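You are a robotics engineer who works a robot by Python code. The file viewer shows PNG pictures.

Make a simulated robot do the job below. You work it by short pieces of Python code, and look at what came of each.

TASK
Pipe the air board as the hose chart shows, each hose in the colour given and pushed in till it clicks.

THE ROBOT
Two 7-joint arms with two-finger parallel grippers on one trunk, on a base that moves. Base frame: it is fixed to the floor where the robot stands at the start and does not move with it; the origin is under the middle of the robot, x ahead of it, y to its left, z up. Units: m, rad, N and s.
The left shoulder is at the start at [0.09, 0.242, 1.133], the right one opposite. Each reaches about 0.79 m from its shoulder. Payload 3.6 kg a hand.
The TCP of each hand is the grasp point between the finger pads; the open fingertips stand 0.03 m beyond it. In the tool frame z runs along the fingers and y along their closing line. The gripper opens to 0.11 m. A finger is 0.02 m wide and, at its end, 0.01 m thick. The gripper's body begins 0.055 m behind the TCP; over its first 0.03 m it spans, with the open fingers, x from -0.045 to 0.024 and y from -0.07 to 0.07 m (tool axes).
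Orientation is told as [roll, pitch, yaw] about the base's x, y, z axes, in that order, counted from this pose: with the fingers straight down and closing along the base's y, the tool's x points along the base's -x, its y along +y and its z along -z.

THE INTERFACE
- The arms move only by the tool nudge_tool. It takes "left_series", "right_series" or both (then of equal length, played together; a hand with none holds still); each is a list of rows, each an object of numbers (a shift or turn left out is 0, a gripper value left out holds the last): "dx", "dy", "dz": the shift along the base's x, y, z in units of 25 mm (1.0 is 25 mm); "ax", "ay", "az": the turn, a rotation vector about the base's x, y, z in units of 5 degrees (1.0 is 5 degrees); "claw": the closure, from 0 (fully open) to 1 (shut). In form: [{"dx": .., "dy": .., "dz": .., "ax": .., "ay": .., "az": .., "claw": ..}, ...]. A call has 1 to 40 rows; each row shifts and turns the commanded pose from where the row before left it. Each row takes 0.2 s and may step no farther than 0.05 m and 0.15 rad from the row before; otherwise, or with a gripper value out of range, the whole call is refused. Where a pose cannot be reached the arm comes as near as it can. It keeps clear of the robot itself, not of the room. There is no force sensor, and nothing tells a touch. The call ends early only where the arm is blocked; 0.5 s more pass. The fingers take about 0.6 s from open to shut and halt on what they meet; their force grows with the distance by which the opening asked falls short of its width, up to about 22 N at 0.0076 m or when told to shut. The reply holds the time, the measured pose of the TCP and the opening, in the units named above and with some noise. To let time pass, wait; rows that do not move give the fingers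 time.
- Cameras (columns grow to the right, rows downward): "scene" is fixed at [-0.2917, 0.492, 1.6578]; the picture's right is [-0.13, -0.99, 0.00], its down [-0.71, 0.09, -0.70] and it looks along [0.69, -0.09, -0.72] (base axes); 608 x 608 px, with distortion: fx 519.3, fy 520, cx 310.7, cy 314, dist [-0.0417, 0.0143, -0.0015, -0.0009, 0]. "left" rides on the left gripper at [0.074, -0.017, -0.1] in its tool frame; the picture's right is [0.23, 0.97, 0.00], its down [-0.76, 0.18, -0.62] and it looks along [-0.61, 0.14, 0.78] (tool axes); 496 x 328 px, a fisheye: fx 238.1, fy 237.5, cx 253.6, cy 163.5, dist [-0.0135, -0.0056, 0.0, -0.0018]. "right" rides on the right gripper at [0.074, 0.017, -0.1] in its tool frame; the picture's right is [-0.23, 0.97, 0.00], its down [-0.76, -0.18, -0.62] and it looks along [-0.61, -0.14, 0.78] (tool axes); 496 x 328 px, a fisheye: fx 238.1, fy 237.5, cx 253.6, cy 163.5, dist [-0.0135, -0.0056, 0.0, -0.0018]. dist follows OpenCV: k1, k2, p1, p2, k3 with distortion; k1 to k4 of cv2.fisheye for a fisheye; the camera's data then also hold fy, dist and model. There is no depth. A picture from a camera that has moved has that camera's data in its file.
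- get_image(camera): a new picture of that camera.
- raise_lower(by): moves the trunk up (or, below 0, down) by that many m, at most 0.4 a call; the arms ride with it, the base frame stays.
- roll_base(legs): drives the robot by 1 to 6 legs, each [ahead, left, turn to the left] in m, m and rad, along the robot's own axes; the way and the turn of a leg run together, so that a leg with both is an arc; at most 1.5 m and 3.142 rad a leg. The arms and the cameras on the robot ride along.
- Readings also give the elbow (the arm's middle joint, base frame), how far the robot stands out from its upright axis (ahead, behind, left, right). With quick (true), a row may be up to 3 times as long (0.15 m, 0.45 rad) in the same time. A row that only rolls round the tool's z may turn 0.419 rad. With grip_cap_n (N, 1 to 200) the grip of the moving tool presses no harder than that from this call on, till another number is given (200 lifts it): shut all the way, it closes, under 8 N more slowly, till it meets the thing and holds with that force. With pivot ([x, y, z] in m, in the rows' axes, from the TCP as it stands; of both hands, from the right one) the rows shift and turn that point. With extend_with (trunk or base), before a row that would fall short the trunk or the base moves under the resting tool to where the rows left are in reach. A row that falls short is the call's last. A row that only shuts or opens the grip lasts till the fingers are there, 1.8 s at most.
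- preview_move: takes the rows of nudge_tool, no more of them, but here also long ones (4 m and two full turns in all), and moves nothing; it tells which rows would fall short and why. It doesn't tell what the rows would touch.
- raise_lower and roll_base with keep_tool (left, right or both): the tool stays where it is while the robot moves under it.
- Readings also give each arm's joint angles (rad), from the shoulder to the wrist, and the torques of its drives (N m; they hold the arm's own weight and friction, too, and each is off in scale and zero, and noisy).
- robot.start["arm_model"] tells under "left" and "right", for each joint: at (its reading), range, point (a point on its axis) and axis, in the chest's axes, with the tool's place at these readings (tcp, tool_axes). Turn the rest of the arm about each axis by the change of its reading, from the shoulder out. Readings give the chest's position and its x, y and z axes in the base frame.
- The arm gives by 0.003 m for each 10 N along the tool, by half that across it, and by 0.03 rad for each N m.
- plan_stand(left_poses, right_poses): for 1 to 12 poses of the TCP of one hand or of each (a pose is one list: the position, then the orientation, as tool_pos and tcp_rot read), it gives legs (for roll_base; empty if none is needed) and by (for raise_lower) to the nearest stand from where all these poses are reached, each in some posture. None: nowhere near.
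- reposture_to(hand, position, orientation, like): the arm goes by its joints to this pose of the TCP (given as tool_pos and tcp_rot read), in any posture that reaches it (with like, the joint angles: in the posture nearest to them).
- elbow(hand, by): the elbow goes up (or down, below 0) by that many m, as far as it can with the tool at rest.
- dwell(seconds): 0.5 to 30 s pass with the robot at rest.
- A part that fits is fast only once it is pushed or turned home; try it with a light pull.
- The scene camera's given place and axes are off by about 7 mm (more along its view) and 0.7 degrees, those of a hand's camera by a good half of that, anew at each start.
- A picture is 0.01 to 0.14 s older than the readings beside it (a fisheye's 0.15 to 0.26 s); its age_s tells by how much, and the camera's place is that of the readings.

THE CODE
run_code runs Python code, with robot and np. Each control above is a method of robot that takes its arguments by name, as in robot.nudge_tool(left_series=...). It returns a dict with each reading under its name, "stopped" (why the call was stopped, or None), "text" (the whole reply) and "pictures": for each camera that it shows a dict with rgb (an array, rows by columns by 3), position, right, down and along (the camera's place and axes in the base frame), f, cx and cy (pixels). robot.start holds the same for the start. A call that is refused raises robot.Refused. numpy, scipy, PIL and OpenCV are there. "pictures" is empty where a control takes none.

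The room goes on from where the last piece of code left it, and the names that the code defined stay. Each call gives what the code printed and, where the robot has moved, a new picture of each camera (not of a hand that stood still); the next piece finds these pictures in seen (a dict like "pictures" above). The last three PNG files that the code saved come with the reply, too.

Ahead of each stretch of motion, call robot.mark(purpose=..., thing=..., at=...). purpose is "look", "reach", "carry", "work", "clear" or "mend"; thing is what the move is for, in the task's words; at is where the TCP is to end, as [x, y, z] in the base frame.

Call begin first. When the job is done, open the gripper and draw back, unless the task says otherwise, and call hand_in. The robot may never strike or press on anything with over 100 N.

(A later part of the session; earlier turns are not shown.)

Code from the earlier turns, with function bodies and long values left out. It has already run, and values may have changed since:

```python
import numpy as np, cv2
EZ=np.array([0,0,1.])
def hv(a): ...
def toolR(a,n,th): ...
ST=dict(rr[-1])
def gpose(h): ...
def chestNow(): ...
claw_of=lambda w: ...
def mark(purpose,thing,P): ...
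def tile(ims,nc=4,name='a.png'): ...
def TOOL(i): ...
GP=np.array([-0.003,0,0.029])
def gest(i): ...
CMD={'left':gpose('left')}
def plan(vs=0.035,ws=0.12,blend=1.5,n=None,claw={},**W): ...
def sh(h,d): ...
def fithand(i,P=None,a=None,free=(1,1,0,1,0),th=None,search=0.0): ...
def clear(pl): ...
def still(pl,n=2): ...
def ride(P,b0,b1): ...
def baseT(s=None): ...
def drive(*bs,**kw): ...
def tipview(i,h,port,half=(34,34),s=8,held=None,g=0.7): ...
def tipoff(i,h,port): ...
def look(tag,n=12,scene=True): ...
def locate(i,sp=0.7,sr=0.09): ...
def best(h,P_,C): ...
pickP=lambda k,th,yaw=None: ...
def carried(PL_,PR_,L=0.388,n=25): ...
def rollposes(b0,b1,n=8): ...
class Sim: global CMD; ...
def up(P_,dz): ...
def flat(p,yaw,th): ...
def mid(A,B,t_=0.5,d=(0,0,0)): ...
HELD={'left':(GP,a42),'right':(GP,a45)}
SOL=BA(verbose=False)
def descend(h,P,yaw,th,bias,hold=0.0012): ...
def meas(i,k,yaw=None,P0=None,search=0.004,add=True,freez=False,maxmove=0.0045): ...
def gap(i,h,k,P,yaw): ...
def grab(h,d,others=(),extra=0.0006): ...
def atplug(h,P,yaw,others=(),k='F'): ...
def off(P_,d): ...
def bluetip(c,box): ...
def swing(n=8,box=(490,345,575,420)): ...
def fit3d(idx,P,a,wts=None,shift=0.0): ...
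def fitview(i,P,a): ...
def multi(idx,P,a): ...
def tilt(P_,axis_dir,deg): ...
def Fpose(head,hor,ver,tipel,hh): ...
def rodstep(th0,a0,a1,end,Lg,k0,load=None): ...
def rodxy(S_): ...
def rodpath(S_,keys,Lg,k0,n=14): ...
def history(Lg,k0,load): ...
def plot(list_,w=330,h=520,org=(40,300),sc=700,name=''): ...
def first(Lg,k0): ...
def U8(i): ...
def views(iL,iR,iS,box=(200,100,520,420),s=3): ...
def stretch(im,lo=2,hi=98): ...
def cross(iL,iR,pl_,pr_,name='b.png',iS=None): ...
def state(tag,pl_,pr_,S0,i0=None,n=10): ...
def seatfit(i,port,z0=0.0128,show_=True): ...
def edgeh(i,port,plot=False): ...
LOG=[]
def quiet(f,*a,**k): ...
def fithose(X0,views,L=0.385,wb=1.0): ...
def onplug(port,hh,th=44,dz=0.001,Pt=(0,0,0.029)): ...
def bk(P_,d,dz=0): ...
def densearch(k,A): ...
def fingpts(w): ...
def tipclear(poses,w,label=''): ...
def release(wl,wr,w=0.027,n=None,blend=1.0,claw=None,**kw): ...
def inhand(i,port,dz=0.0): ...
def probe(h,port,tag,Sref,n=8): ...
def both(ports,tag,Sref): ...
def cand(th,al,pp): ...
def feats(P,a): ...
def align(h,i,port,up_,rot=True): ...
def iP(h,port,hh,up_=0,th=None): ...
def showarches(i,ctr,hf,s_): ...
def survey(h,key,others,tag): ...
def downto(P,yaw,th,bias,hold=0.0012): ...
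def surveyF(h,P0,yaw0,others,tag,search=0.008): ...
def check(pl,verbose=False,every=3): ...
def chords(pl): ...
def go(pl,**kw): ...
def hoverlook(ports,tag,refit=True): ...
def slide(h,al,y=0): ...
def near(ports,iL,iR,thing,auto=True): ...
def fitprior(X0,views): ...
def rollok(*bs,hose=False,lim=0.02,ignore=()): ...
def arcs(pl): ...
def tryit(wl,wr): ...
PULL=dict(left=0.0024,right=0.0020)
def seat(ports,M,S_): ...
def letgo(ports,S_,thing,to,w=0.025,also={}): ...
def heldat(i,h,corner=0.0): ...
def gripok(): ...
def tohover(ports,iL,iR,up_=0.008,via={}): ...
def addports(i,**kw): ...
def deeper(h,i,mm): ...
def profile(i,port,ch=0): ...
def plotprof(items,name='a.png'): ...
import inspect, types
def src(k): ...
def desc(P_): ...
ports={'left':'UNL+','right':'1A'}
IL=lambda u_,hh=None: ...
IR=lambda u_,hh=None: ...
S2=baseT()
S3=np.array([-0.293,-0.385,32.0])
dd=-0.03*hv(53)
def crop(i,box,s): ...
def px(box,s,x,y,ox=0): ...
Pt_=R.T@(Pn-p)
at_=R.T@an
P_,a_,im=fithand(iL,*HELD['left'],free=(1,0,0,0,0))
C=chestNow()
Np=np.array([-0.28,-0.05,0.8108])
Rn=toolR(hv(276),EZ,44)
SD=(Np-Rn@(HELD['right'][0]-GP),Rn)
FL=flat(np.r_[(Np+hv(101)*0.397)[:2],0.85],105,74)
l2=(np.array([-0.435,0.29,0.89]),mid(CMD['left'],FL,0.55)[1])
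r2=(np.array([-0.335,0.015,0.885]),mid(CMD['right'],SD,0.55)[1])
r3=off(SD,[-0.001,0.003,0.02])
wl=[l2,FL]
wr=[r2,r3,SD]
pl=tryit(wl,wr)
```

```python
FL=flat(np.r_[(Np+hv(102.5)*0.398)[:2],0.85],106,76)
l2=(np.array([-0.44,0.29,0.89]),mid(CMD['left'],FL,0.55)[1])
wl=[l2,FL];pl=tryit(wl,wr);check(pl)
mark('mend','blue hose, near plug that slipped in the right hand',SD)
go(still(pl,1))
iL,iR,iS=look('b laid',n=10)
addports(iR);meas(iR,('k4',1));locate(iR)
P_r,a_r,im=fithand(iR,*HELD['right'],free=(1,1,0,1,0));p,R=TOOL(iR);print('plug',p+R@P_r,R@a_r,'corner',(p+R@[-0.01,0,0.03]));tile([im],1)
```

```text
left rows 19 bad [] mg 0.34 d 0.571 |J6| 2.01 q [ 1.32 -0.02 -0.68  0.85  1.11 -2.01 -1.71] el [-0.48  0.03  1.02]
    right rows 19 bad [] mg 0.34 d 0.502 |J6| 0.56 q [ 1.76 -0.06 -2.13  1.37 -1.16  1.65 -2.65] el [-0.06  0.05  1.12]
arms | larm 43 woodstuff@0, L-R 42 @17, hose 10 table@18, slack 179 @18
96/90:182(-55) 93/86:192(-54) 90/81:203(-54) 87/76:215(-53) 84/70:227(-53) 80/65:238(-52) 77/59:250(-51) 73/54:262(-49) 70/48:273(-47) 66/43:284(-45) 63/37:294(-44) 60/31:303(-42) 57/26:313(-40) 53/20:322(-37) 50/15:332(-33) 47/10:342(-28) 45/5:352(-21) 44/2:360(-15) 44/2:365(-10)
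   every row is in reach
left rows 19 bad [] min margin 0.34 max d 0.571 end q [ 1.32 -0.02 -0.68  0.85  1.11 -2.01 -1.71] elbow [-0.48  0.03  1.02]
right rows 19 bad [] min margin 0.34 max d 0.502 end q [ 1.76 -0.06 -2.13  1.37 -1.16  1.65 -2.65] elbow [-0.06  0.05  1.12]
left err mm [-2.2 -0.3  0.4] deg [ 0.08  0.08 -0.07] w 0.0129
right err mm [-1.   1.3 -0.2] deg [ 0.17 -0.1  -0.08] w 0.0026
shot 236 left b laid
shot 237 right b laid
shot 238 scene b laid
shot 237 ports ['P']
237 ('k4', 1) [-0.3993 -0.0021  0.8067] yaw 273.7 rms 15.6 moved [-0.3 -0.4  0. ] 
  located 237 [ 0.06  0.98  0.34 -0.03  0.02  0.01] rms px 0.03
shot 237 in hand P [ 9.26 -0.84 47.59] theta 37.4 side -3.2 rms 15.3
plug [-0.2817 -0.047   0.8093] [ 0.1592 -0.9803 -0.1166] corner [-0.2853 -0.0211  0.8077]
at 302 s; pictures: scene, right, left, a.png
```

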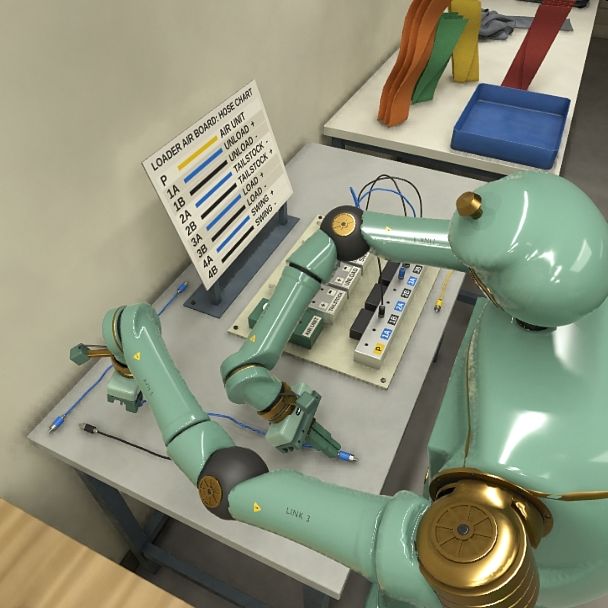

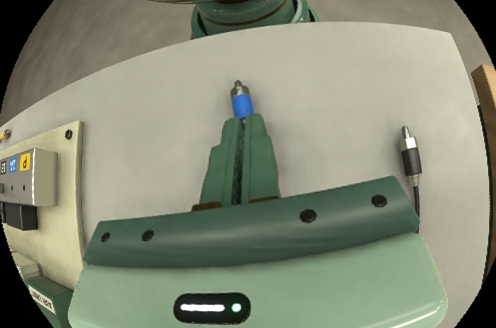

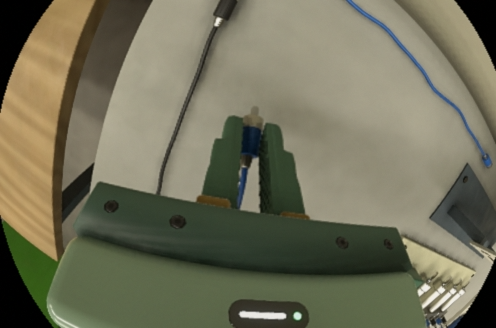

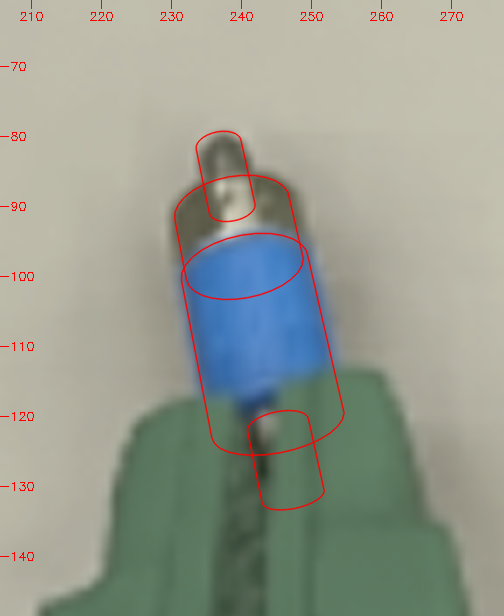

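```python
pl=({'right_series':[dict(claw=claw_of(0.034))]},{'right':[CMD['right']]});go(pl)
P,yaw,bias=surveyF('right',np.array([-0.2817,-0.047,SOL['zp']]),278,[('k4',1)],'b N again',search=0.012)
print(P,yaw,bias)
```

```text
right err mm [-0.6  1.1  0.3] deg [ 0.17 -0.06 -0.12] w 0.0345
shot 239 right b N again
shot 239 ports ['P', '1A']
239 ('k4', 1) [-0.399  -0.0017  0.8067] yaw 273.6 rms 16.1 moved [-0. -0.  0.] 
  located 239 [ 0.11  0.88  0.06 -0.03  0.   -0.03] rms px 0.06
239 F [-0.2811 -0.0515  0.8067] yaw 280.5 rms 16.5 moved [ 0.6 -4.5  0. ] 
est-cmd [-0.8  2.8 -0.7]
[-0.2811 -0.0515  0.8067] 280.5030192182104 [-0.0008  0.0028 -0.0007]
at 303 s; pictures: scene, right, a.png
```

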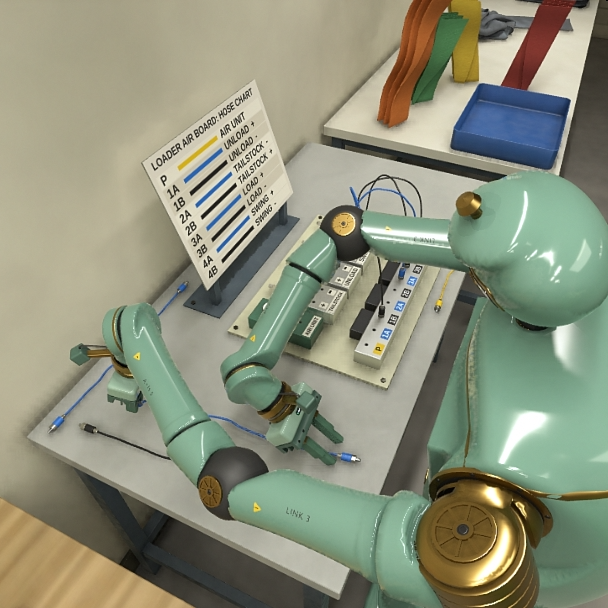

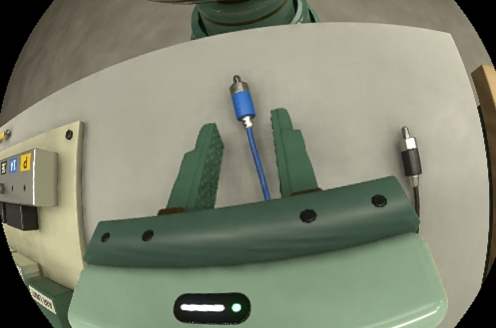

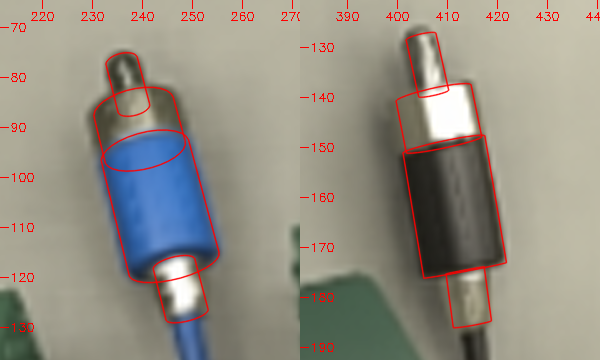

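```python
T_=downto(P,yaw-0.5,43,bias)
mark('mend','blue hose, grip the near plug anew',T_)
pl=plan(right=[mid(CMD['right'],T_,0.75,(0,0,0.002)),T_],vs=0.02,blend=0.8);check(pl);clear(pl);go(still(pl,2))
d=atplug('right',P,yaw,[('k4',1)]);print(d)
```

```text
right rows 2 bad [] min margin 0.31 max d 0.496 end q [ 1.78 -0.09 -2.18  1.43 -1.12  1.59 -2.65] elbow [-0.07  0.05  1.12]
hand-hand gap [0.05 0.05]
right err mm [-0.2  1.4  0.2] deg [ 0.35 -0.26  0.03] w 0.0345
shot 240 right at F
shot 240 ports ['P', '1A']
240 ('k4', 1) [-0.3993 -0.0015  0.8067] yaw 273.1 rms 16.2 moved [-0.3  0.2  0. ] 
240 tmp [-0.2812 -0.0528  0.8067] yaw 280.8 rms 15.3 moved [-0.1 -1.3  0. ] 
  located 240 [ 0.14  0.52  0.62 -0.09 -0.    0.04] rms px 0.56
240 F [-0.2811 -0.0523  0.8067] yaw 280.8 rms 15.3 moved [-0.  -0.7  0. ] 
plug - grasp point mm [-0.3  0.  -1. ] corner height mm 1.68 yaw diff 0.4 est-cmd [-0.5  2.  -1. ]
[-0.0003  0.     -0.001 ]
at 304 s; pictures: scene, right, a.png
```

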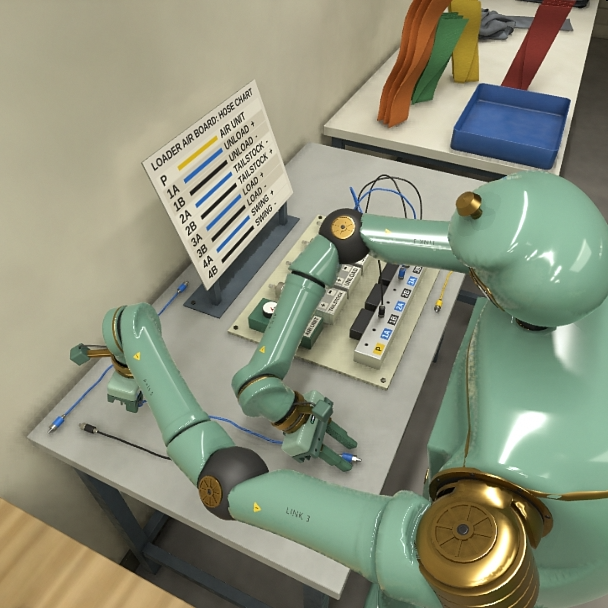

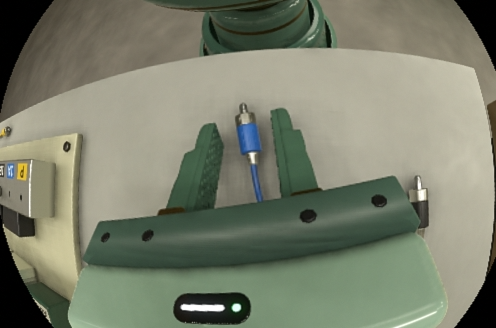

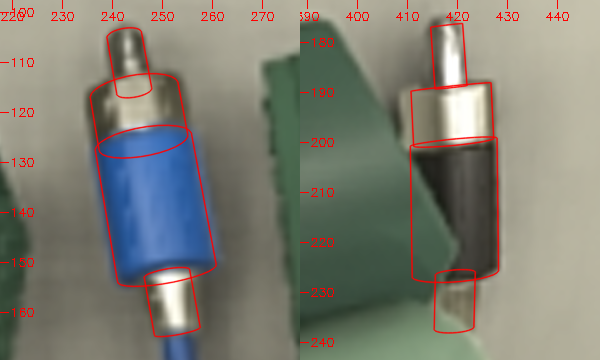

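```python
grab('right',d+hv(280.5)*0.0004,[],extra=0.0011)
print(HELD, ST['left_grip_width'], ST['right_grip_width'])
```

```text
right err mm [0.6 0.7 1.8] deg [ 0.3  -0.27  0.03] w 0.0127
shot 241 right closed
shot 241 ports ['P', '1A']
  located 241 [ 0.57  0.36  1.04 -0.01  0.09 -0.06] rms px 0.09
shot 241 in hand P [-2.76  0.19 28.5 ] theta 43.1 side 0.0 rms 16.3
   corner height mm 0.19 tip y 0.19
{'left': (array([-0.0025, -0.0001,  0.029 ]), array([0.6469, 0.    , 0.7626])), 'right': (array([-0.0028,  0.0002,  0.0285]), array([0.6839, 0.    , 0.7296]))} 0.0129 0.0127
at 305 s; pictures: scene, right, a.png
```

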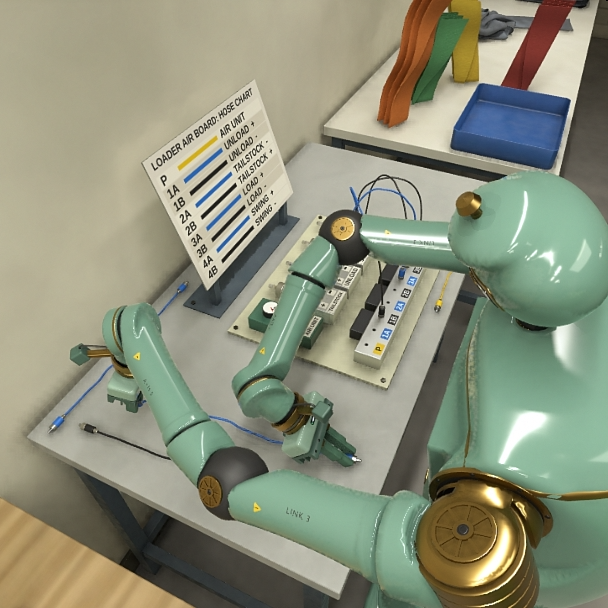

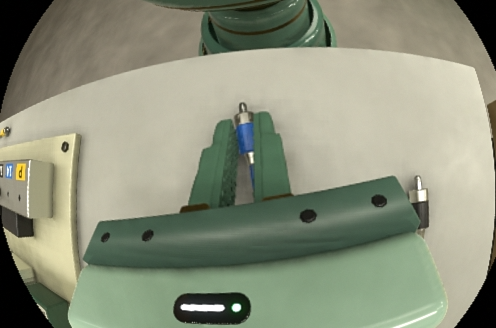

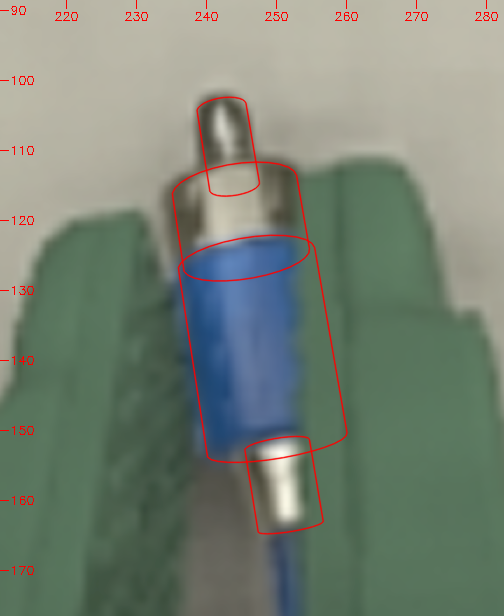

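```python
for h in CMD:
    p,R=gpose(h);print(h,np.round((p-CMD[h][0])*1e3,1))
CL_=ride(off(IL(0.06),dd*0.8),S3,S2);CR_=ride(off(IR(0.06),dd),S3,S2)
r1=off(CMD['right'],[0,0.002,0.02])
l2=(np.array([-0.435,0.305,0.885]),mid(CMD['left'],CL_,0.5)[1]);r2=(np.array([-0.335,0.0,0.885]),mid(CMD['right'],CR_,0.5)[1])
wl=[l2,CL_];wr=[r1,r2,CR_]
pl=tryit(wl,wr);clear(pl)
s=Sim();s.hose=True;quiet(s.arms,left=wl,right=wr);s.roll(S3)
```

```text
left [-1.9 -0.7  0.4]
right [0.6 0.7 1.8]
    left rows 18 bad [] mg 0.41 d 0.571 |J6| 2.01 q [ 1.07  0.52 -0.3   1.3   2.13 -2.22 -0.27] el [-0.65 -0.03  0.98]
    right rows 18 bad [] mg 0.33 d 0.488 |J6| 0.69 q [ 1.97  0.12 -1.92  1.92 -2.27  0.69 -2.44] el [-0.01  0.05  1.19]
arms | larm 35 woodstuff@17, L-R 50 @1, hose 14 table@0, slack 174 @0
44/7:366(-6) 45/3:359(-15) 48/3:349(-23) 50/10:340(-27) 53/16:331(-31) 56/22:323(-33) 59/29:315(-34) 61/35:307(-34) 64/42:299(-34) 67/48:287(-36) 71/54:274(-39) 74/60:261(-42) 77/66:248(-44) 80/72:235(-46) 83/78:222(-48) 86/83:209(-50) 89/88:199(-51) 90/90:193(-52)
   every row is in reach
hand-hand gap [0.05 0.05 0.06 0.07 0.08 0.09 0.1  0.1  0.11 0.12 0.13 0.14 0.15 0.16 0.17 0.16 0.15 0.15]
roll | lhand 42 arch1B@7, rhand 49 arch1B@7, hose 31 arch1B@7, slack 194 @0
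at 305 s; pictures: scene
```

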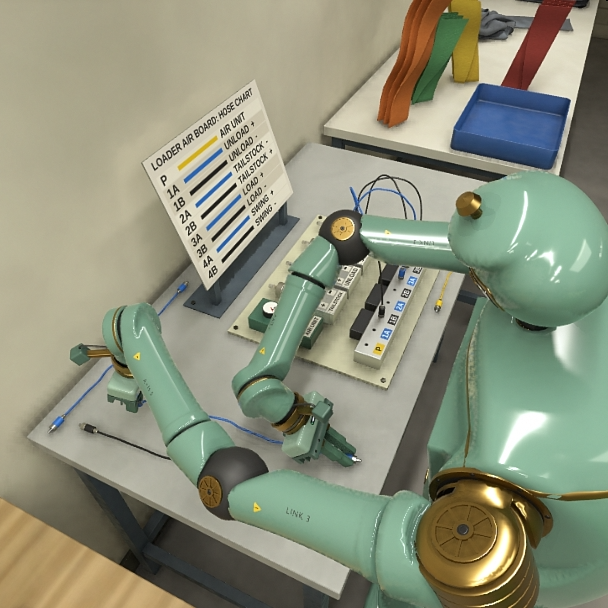

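```python
mark('carry','blue hose to 1A and UNLOAD +',IL(0.008))
go(pl);gripok();rollok(S3,hose=True);drive(S3);gripok()
iL,iR,iS=look('b arrive')
ims=[]
for h,i in(('left',iL),('right',iR)):
    addports(i);locate(i);print(h,np.round(tipoff(i,h,ports[h])*1e3,1));P_,a_,im=fithand(i,*HELD[h],free=(1,0,0,0,0));ims.append(im);print('   slid mm %.2f'%((P_-HELD[h][0])@a_*1e3))
print(baseT());tile(ims,2)
```

```text
left err mm [-0.6 -3.1  2. ] deg [ 0.06 -0.14 -0.03] w 0.0129
right err mm [0.2 2.  0.7] deg [-0.12 -0.26 -0.38] w 0.0127
w [0.0129, 0.0127]
roll | lhand 42 arch1B@7, rhand 49 arch1B@7, hose 31 arch1B@7, slack 194 @0
[[-0.054068137352605954, 0.012197094095575818, -1.0139387343504842]]
left G [0.1055 0.1217 0.9277] z [ 0.402 -0.507 -0.762] x [-0.471  0.599 -0.647] w 0.0129 q [ 1.06  0.49 -0.23  1.31  2.13 -2.31 -0.23] el [-0.22  0.1   0.97]
right G [-0.011  -0.0289  0.9281] z [-0.155  0.664 -0.732] x [ 0.166 -0.713 -0.682] w 0.0127 q [ 2.04  0.09 -1.98  1.92 -2.24  0.61 -2.36] el [ 0.17 -0.4   1.21]
base [-0.2926 -0.3869 30.4981] chest [-0.234 -0.351  1.136] t 312.2
w [0.0129, 0.0127]
shot 242 left b arrive
shot 243 right b arrive
shot 244 scene b arrive
shot 242 ports ['P', '1A', '2A', '2B', 'UNL+']
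  located 242 [ 0.04 -0.2  -0.54  0.02  0.03 -0.02] rms px 0.06
left [ -4.8 -31.4  61.6]
shot 242 in hand P [-2.15 -0.14 29.46] theta 40.3 side 0.0 rms 18.4
   slid mm 0.56
shot 243 ports ['P', '1A', '2A', '2B', 'TAIL+', 'UNL+']
  located 243 [-0.18 -0.17  0.57 -0.06  0.04  0.03] rms px 0.06
right [ -7.6 -33.   61.1]
shot 243 in hand P [-2.31  0.19 28.97] theta 43.1 side 0.0 rms 18.8
   slid mm 0.65
[-0.2926 -0.3869 30.4981]
at 313 s; pictures: scene, right, left, a.png
```

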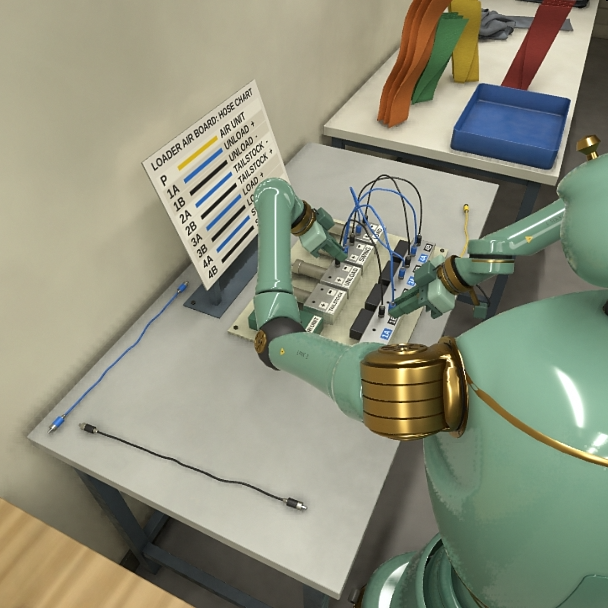

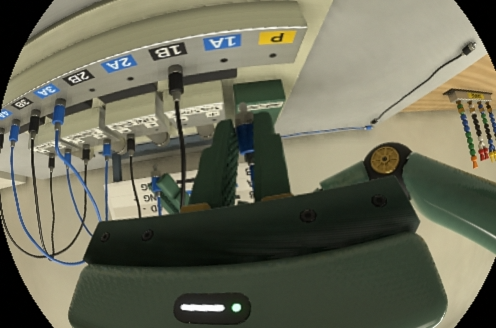

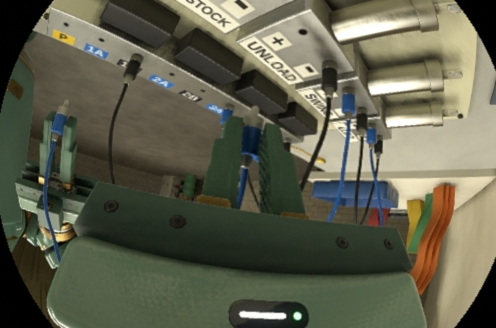

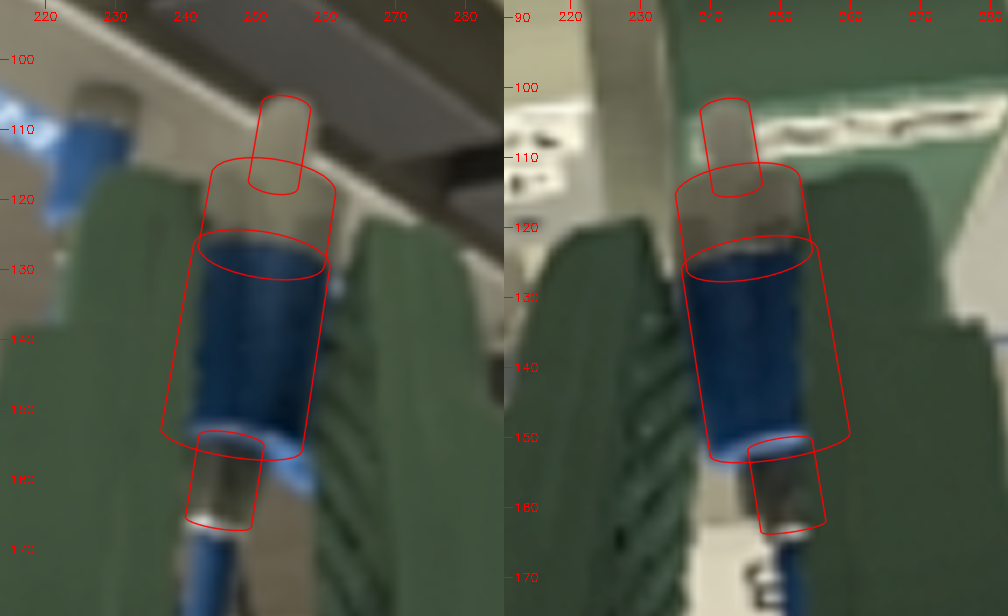

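```python
slide('left',0.5);slide('right',0.55)
pl=tohover(ports,iL,iR)
go(still(pl,2));gripok()
iL,iR,iS=hoverlook(ports,'b hover')
for h,i in(('left',iL),('right',iR)): print(h,np.round(tipoff(i,h,ports[h])*1e3,2))
```

```text
left rows 3 bad [] mg 0.57 d 0.550 |J6| 2.23 q [ 1.07  0.43 -0.17  1.04  1.94 -2.23 -0.52] el [-0.2   0.1   0.97]
    right rows 3 bad [] mg 0.39 d 0.436 |J6| 0.51 q [ 1.92 -0.01 -2.05  1.72 -2.28  0.52 -2.36] el [ 0.16 -0.37  1.17]
arms | lhand 28 arch1B@0, rhand 15 arch1B@2
left rows 4 bad [] min margin 0.55 max d 0.550 end q [ 1.07  0.43 -0.17  1.04  1.94 -2.23 -0.52] elbow [-0.2   0.1   0.97]
right rows 4 bad [] min margin 0.41 max d 0.436 end q [ 1.88  0.01 -2.01  1.72 -2.28  0.57 -2.43] elbow [ 0.16 -0.37  1.15]
left fingers: 1B 21@3, cyl 20@3
right fingers: 1B 22@3, manif 21@3
left err mm [-3.2 -0.3  0.5] deg [-0.1 -0.2  0.2] w 0.0129
right err mm [-0.   0.8 -1.3] deg [-0.43 -0.02 -0.33] w 0.0127
w [0.0129, 0.0127]
shot 245 left b hover
shot 246 right b hover
shot 247 scene b hover
shot 245 ports ['P', '1A', '2A', 'TAIL+', 'TAIL-', 'UNL+']
  located 245 [ 0.36 -0.89 -0.56  0.04 -0.09  0.  ] rms px 0.05
shot 245 in hand P [-2.22 -0.14 29.37] theta 40.3 side 0.0 rms 17.3
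   slid mm -0.05
left UNL+ tip-port mm [0.49 0.9  6.57] axis lean deg [ 0.  -0.1]
shot 246 ports ['P', '1A', '2A', '2B']
  located 246 [-0.25  0.18  0.14 -0.01 -0.02  0.03] rms px 0.07
shot 246 in hand P [-2.58  0.19 28.69] theta 43.1 side 0.0 rms 14.7
   slid mm -0.29
right 1A tip-port mm [-1.39 -0.51  7.32] axis lean deg [ 0.  -0.2]
left [0.49 0.9  6.57]
right [-1.39 -0.51  7.32]
at 315 s; pictures: scene, right, left, a.png, b.png
```

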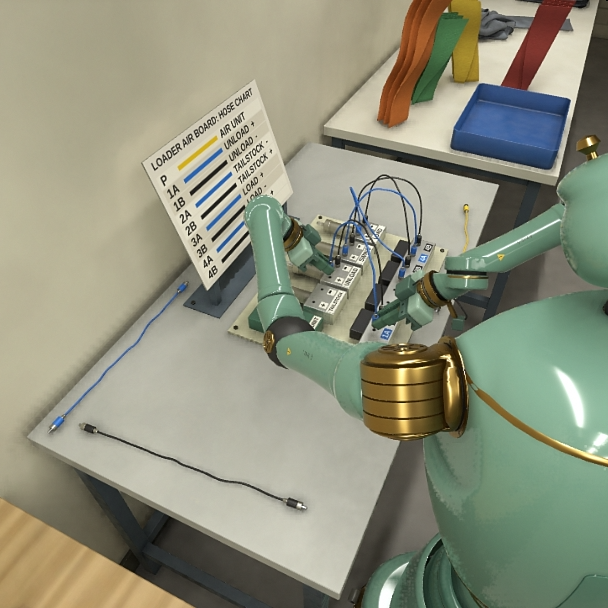

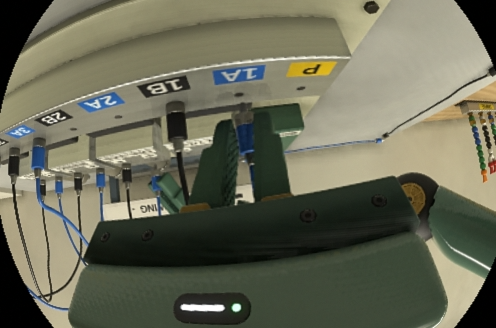

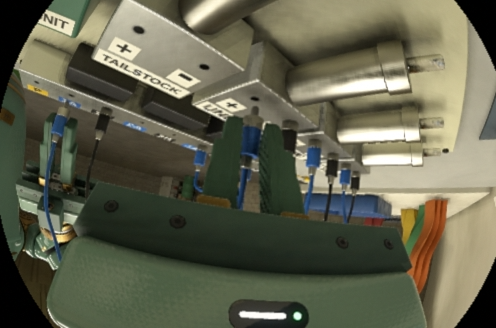

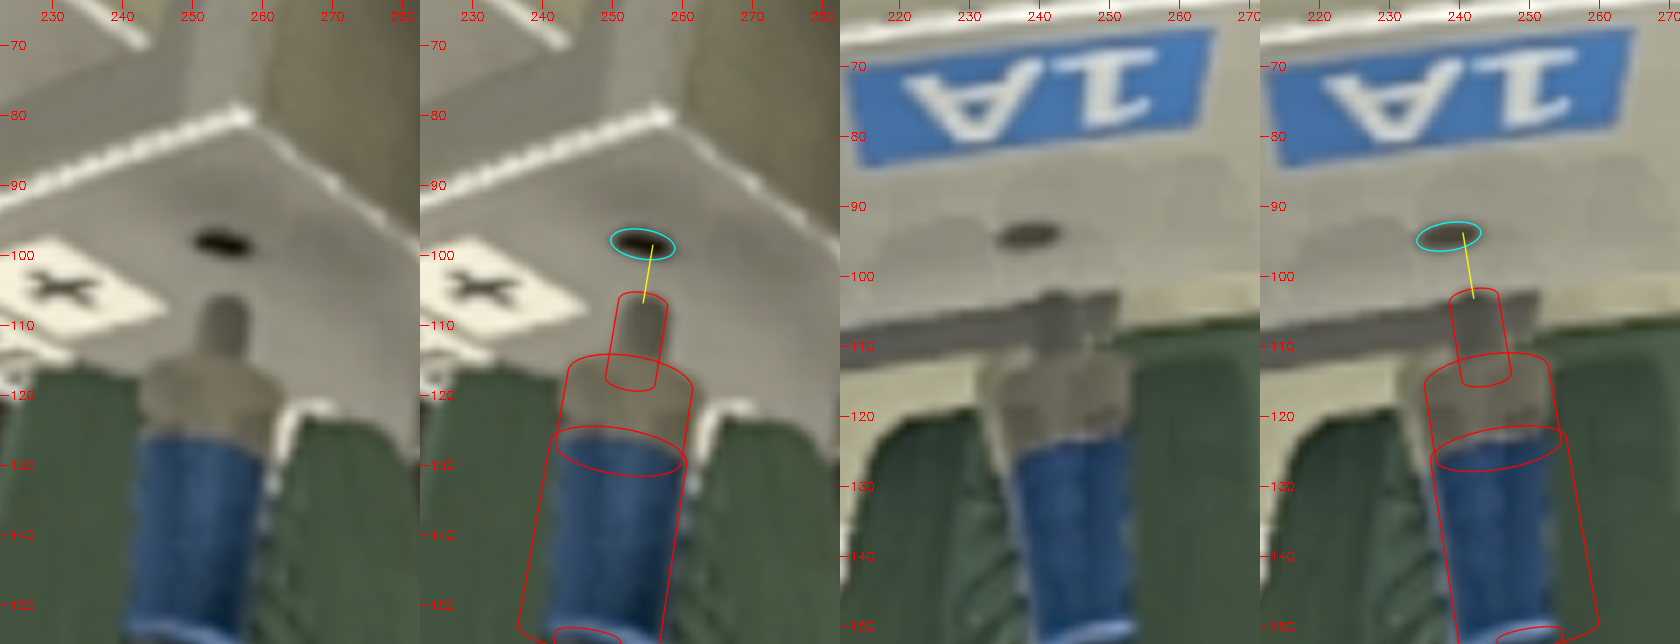

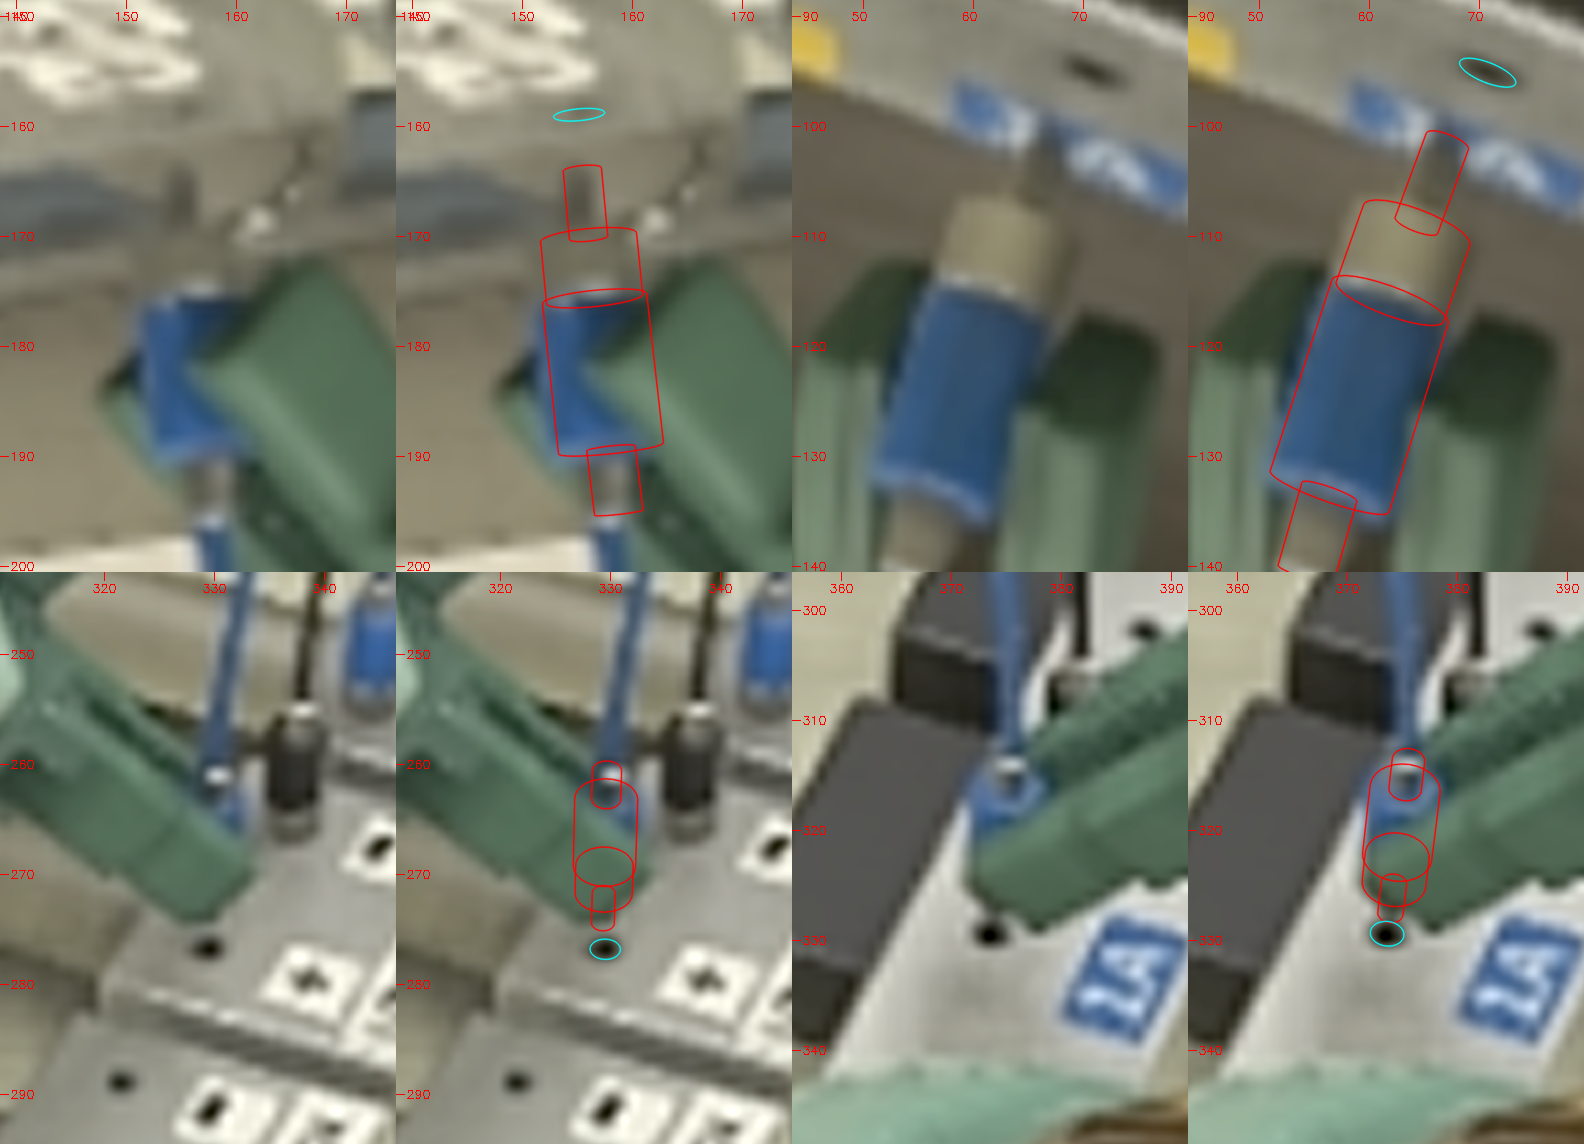

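```python
slide('right',-0.25,-0.12)
M={h:dict(o=tipoff(i,h,ports[h])) for h,i in(('left',iL),('right',iR))};S0=dict(ST);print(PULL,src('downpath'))
mark('work','blue hose into 1A and UNLOAD +',sh('left',[0,0,-0.016]))
out=seat(ports,M,S0)
if out:
    for h in ports: print(h,out[0][h])
print(LOG[-6:] if LOG else '')
```

```text
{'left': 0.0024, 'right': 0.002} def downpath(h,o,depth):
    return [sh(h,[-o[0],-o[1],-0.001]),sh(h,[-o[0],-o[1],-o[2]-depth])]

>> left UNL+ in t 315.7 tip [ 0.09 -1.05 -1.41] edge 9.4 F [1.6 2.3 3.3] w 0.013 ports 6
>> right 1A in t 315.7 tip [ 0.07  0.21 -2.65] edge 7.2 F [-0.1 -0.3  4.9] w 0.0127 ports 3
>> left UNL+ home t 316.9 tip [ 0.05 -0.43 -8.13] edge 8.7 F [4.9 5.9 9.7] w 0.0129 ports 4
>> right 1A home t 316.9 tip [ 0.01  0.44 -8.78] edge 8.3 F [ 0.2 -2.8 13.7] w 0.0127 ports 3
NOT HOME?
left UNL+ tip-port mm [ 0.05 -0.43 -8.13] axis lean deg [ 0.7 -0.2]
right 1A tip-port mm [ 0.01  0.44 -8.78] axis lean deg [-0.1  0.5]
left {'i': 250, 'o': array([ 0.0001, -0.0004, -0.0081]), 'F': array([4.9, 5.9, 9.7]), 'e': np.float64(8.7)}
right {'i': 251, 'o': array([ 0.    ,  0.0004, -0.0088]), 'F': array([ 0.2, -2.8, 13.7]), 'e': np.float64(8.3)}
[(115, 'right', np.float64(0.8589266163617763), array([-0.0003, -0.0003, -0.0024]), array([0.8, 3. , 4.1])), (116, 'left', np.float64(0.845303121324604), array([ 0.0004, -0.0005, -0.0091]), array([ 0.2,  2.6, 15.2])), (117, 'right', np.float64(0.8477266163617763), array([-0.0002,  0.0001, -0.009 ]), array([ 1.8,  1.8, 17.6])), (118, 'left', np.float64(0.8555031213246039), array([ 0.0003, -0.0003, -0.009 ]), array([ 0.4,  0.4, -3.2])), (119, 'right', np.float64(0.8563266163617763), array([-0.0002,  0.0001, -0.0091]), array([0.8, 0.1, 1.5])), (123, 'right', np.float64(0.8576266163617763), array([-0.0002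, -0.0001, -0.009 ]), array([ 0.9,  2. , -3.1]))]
at 317 s; pictures: scene, right, left, a.png
```

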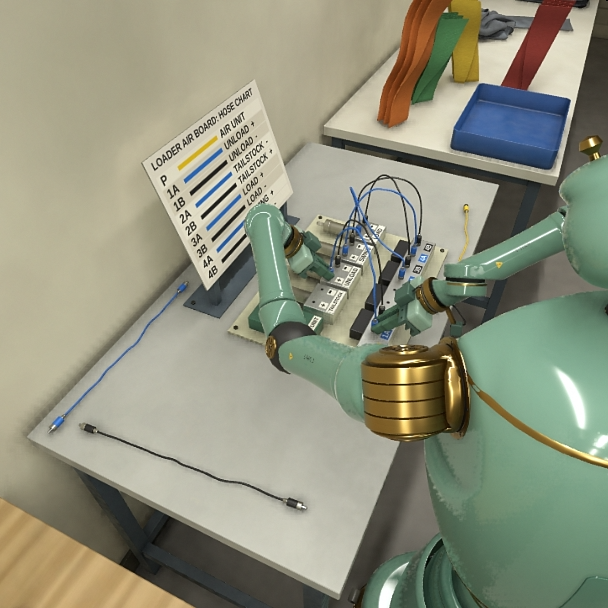

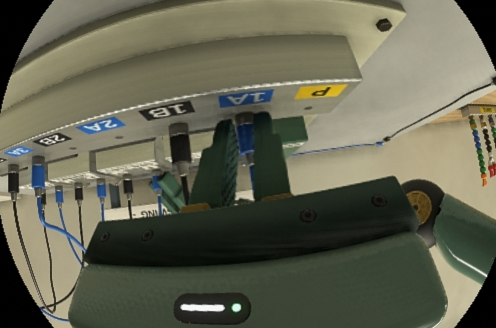

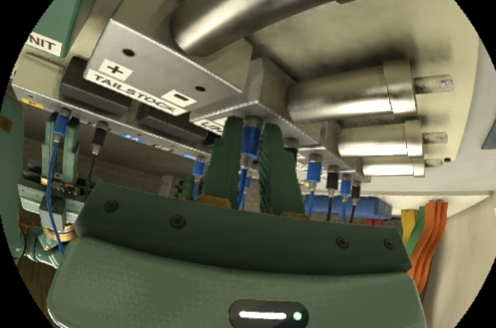

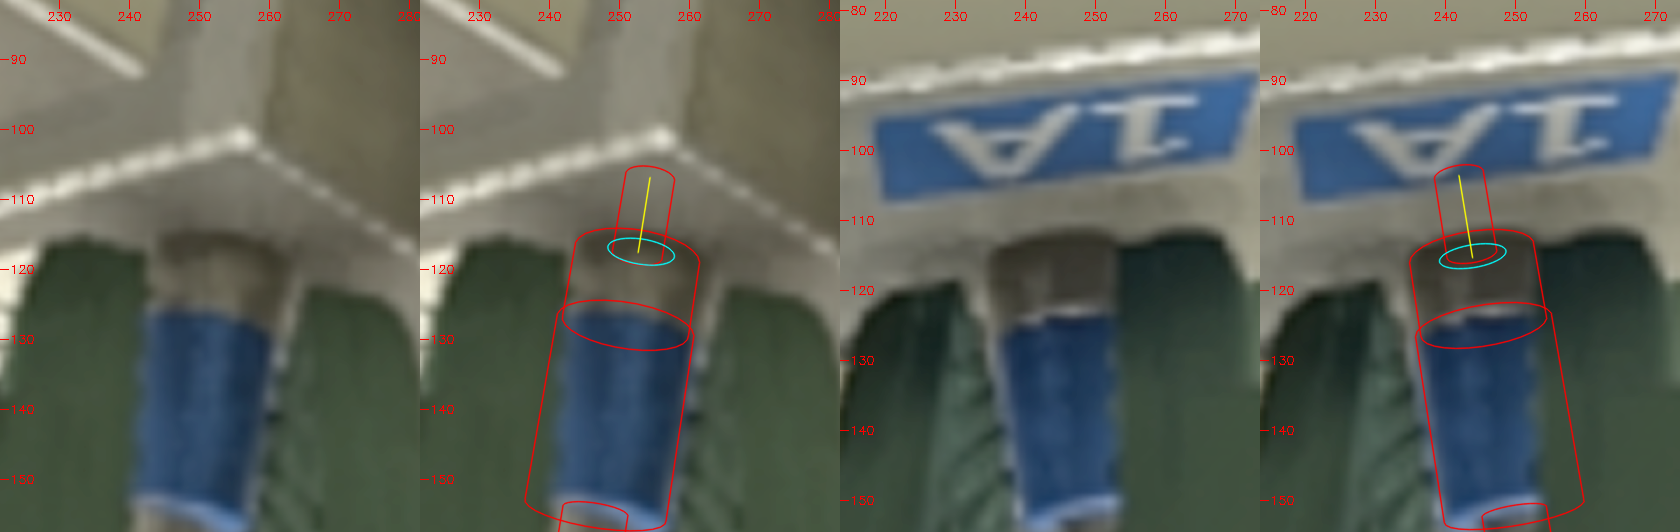

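```python
m,z0=out
quiet(go,still(plan(n=2,left=[sh('left',[0.0006,0.0008,-0.003])],right=[sh('right',[0,-0.0003,-0.0015])]),1));m=both(ports,'home2',S0)
for h in ports: print(h,m[h])
tile(sum([tipview(m[h]['i'],h,p_,half=(30,38),s=7) for h,p_ in ports.items()],[]),4,'a.png')
```

```text
>> left UNL+ home2 t 317.7 tip [ 0.27 -0.85 -8.72] edge 8.2 F [ 1.1  3.9 16.6] w 0.0129 ports 4
>> right 1A home2 t 317.7 tip [ 0.18  0.32 -8.77] edge 8.2 F [ 0.7 -4.4 18.4] w 0.0127 ports 3
left {'i': 252, 'o': array([ 0.0003, -0.0009, -0.0087]), 'F': array([ 1.1,  3.9, 16.6]), 'e': np.float64(8.2)}
right {'i': 253, 'o': array([ 0.0002,  0.0003, -0.0088]), 'F': array([ 0.7, -4.4, 18.4]), 'e': np.float64(8.2)}
left UNL+ tip-port mm [ 0.27 -0.85 -8.72] axis lean deg [ 1.1 -0.4]
right 1A tip-port mm [ 0.18  0.32 -8.77] axis lean deg [0.1 0.8]
at 318 s; pictures: scene, a.png
```

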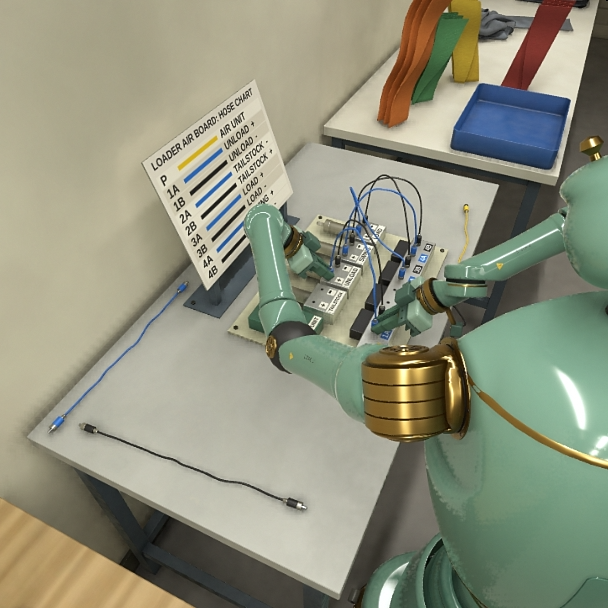

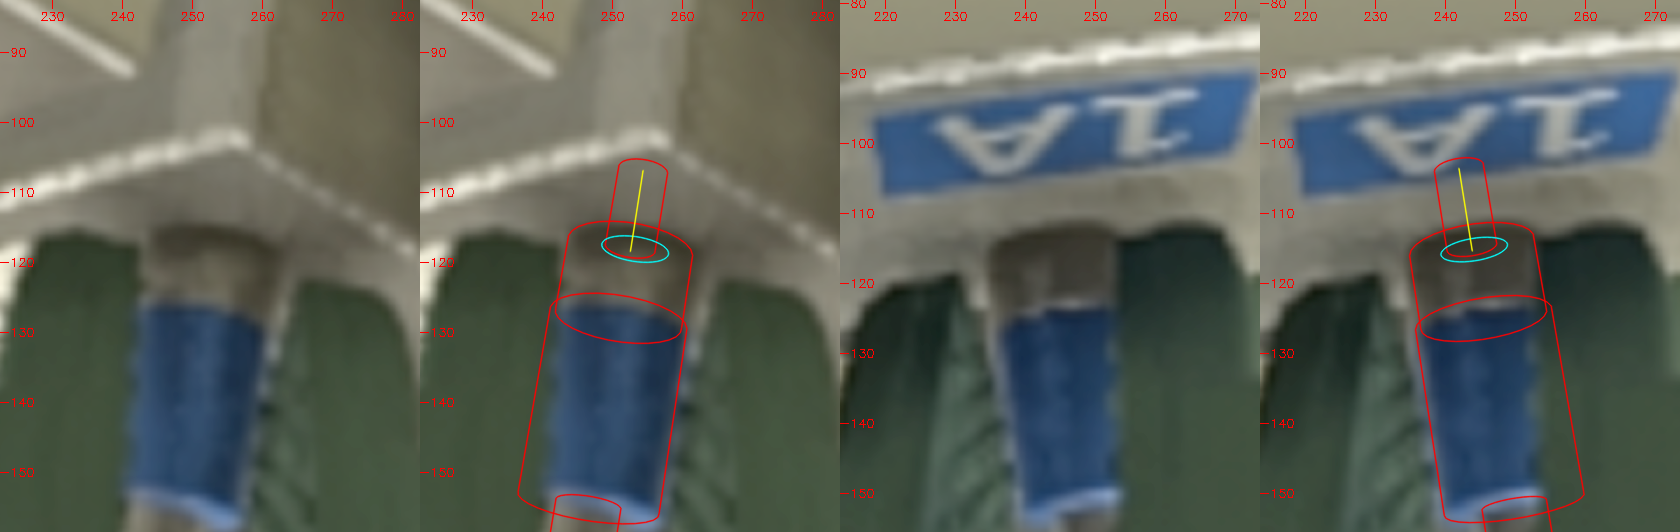

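```python
quiet(go,still(plan(n=3,**{h:[sh(h,[0,0,z0[h]+m[h]['o'][2]+PULL[h]-CMD[h][0][2]])] for h in ports}),1));m=both(ports,'light pull',S0)
tile(sum([tipview(m[h]['i'],h,p_,half=(30,38),s=7) for h,p_ in ports.items()],[]),4,'a.png')
```

```text
>> left UNL+ light pull t 318.9 tip [ 0.18 -0.47 -6.92] edge 10.2 F [ -0.1  -1.1 -10.5] w 0.0129 ports 5
>> right 1A light pull t 318.9 tip [ 0.05  0.17 -8.57] edge 8.7 F [-1.3 -3.4 -3.9] w 0.0127 ports 4
left UNL+ tip-port mm [ 0.18 -0.47 -6.92] axis lean deg [-0.4  0. ]
right 1A tip-port mm [ 0.05  0.17 -8.57] axis lean deg [-0.2 -0.7]
at 319 s; pictures: scene, left, a.png
```

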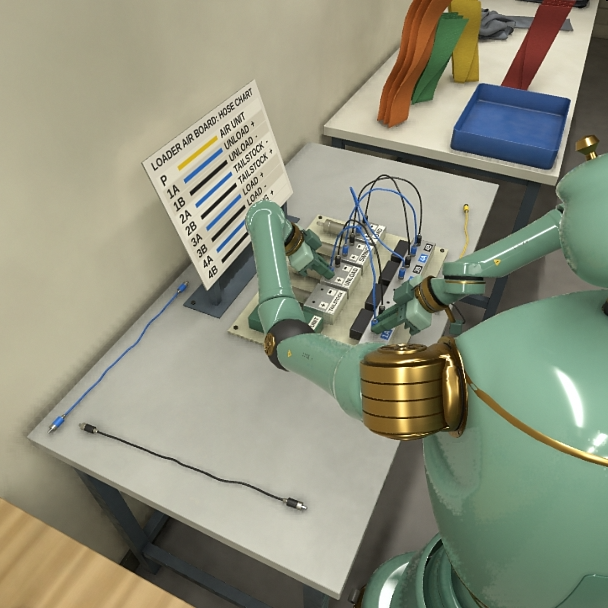

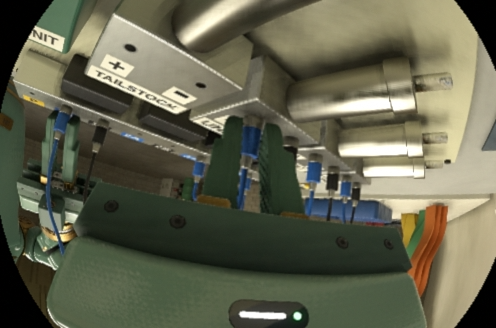

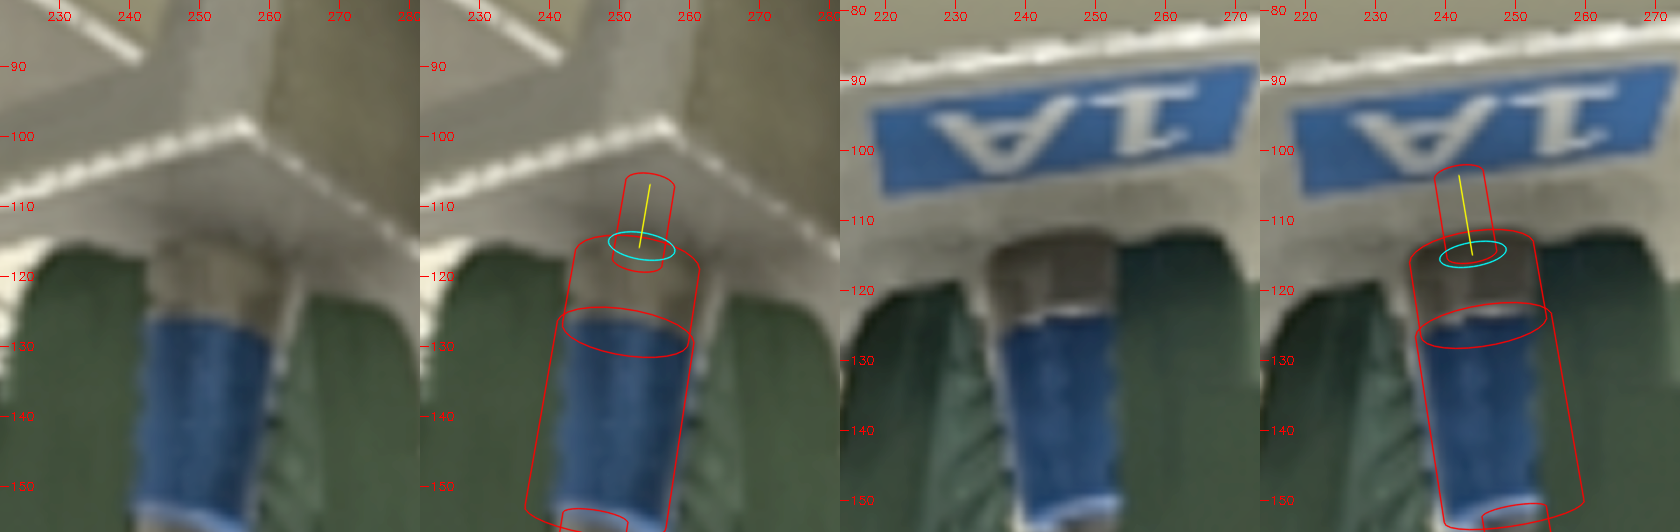

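```python
zc=CMD['left'][0][2]
mark('mend','blue hose, far plug into UNLOAD + again',sh('left',[0,0,-0.014]))
quiet(go,still(plan(n=2,left=[sh('left',[0,0.0002,0.0062])],right=[sh('right',[0,0,-0.0012])]),1));m=both(ports,'clear',S0);Sl=dict(ST)
o=m['left']['o'];print(o)
tile(sum([tipview(m[h]['i'],h,p_,half=(30,38),s=7) for h,p_ in ports.items()],[]),4,'a.png')
```

```text
>> left UNL+ clear t 320.3 tip [ 1.14 -0.15  1.68] edge 12.0 F [ 2.8  0.3 -0.8] w 0.0129 ports 5
>> right 1A clear t 320.3 tip [ 0.07  0.2  -8.55] edge 8.7 F [-1.1 -0.7 -5.7] w 0.0127 ports 3
[ 0.0011 -0.0001  0.0017]
left UNL+ tip-port mm [ 1.14 -0.15  1.68] axis lean deg [ 0.1 -0.1]
right 1A tip-port mm [ 0.07  0.2  -8.55] axis lean deg [-0.  -0.6]
at 320 s; pictures: scene, left, a.png
```

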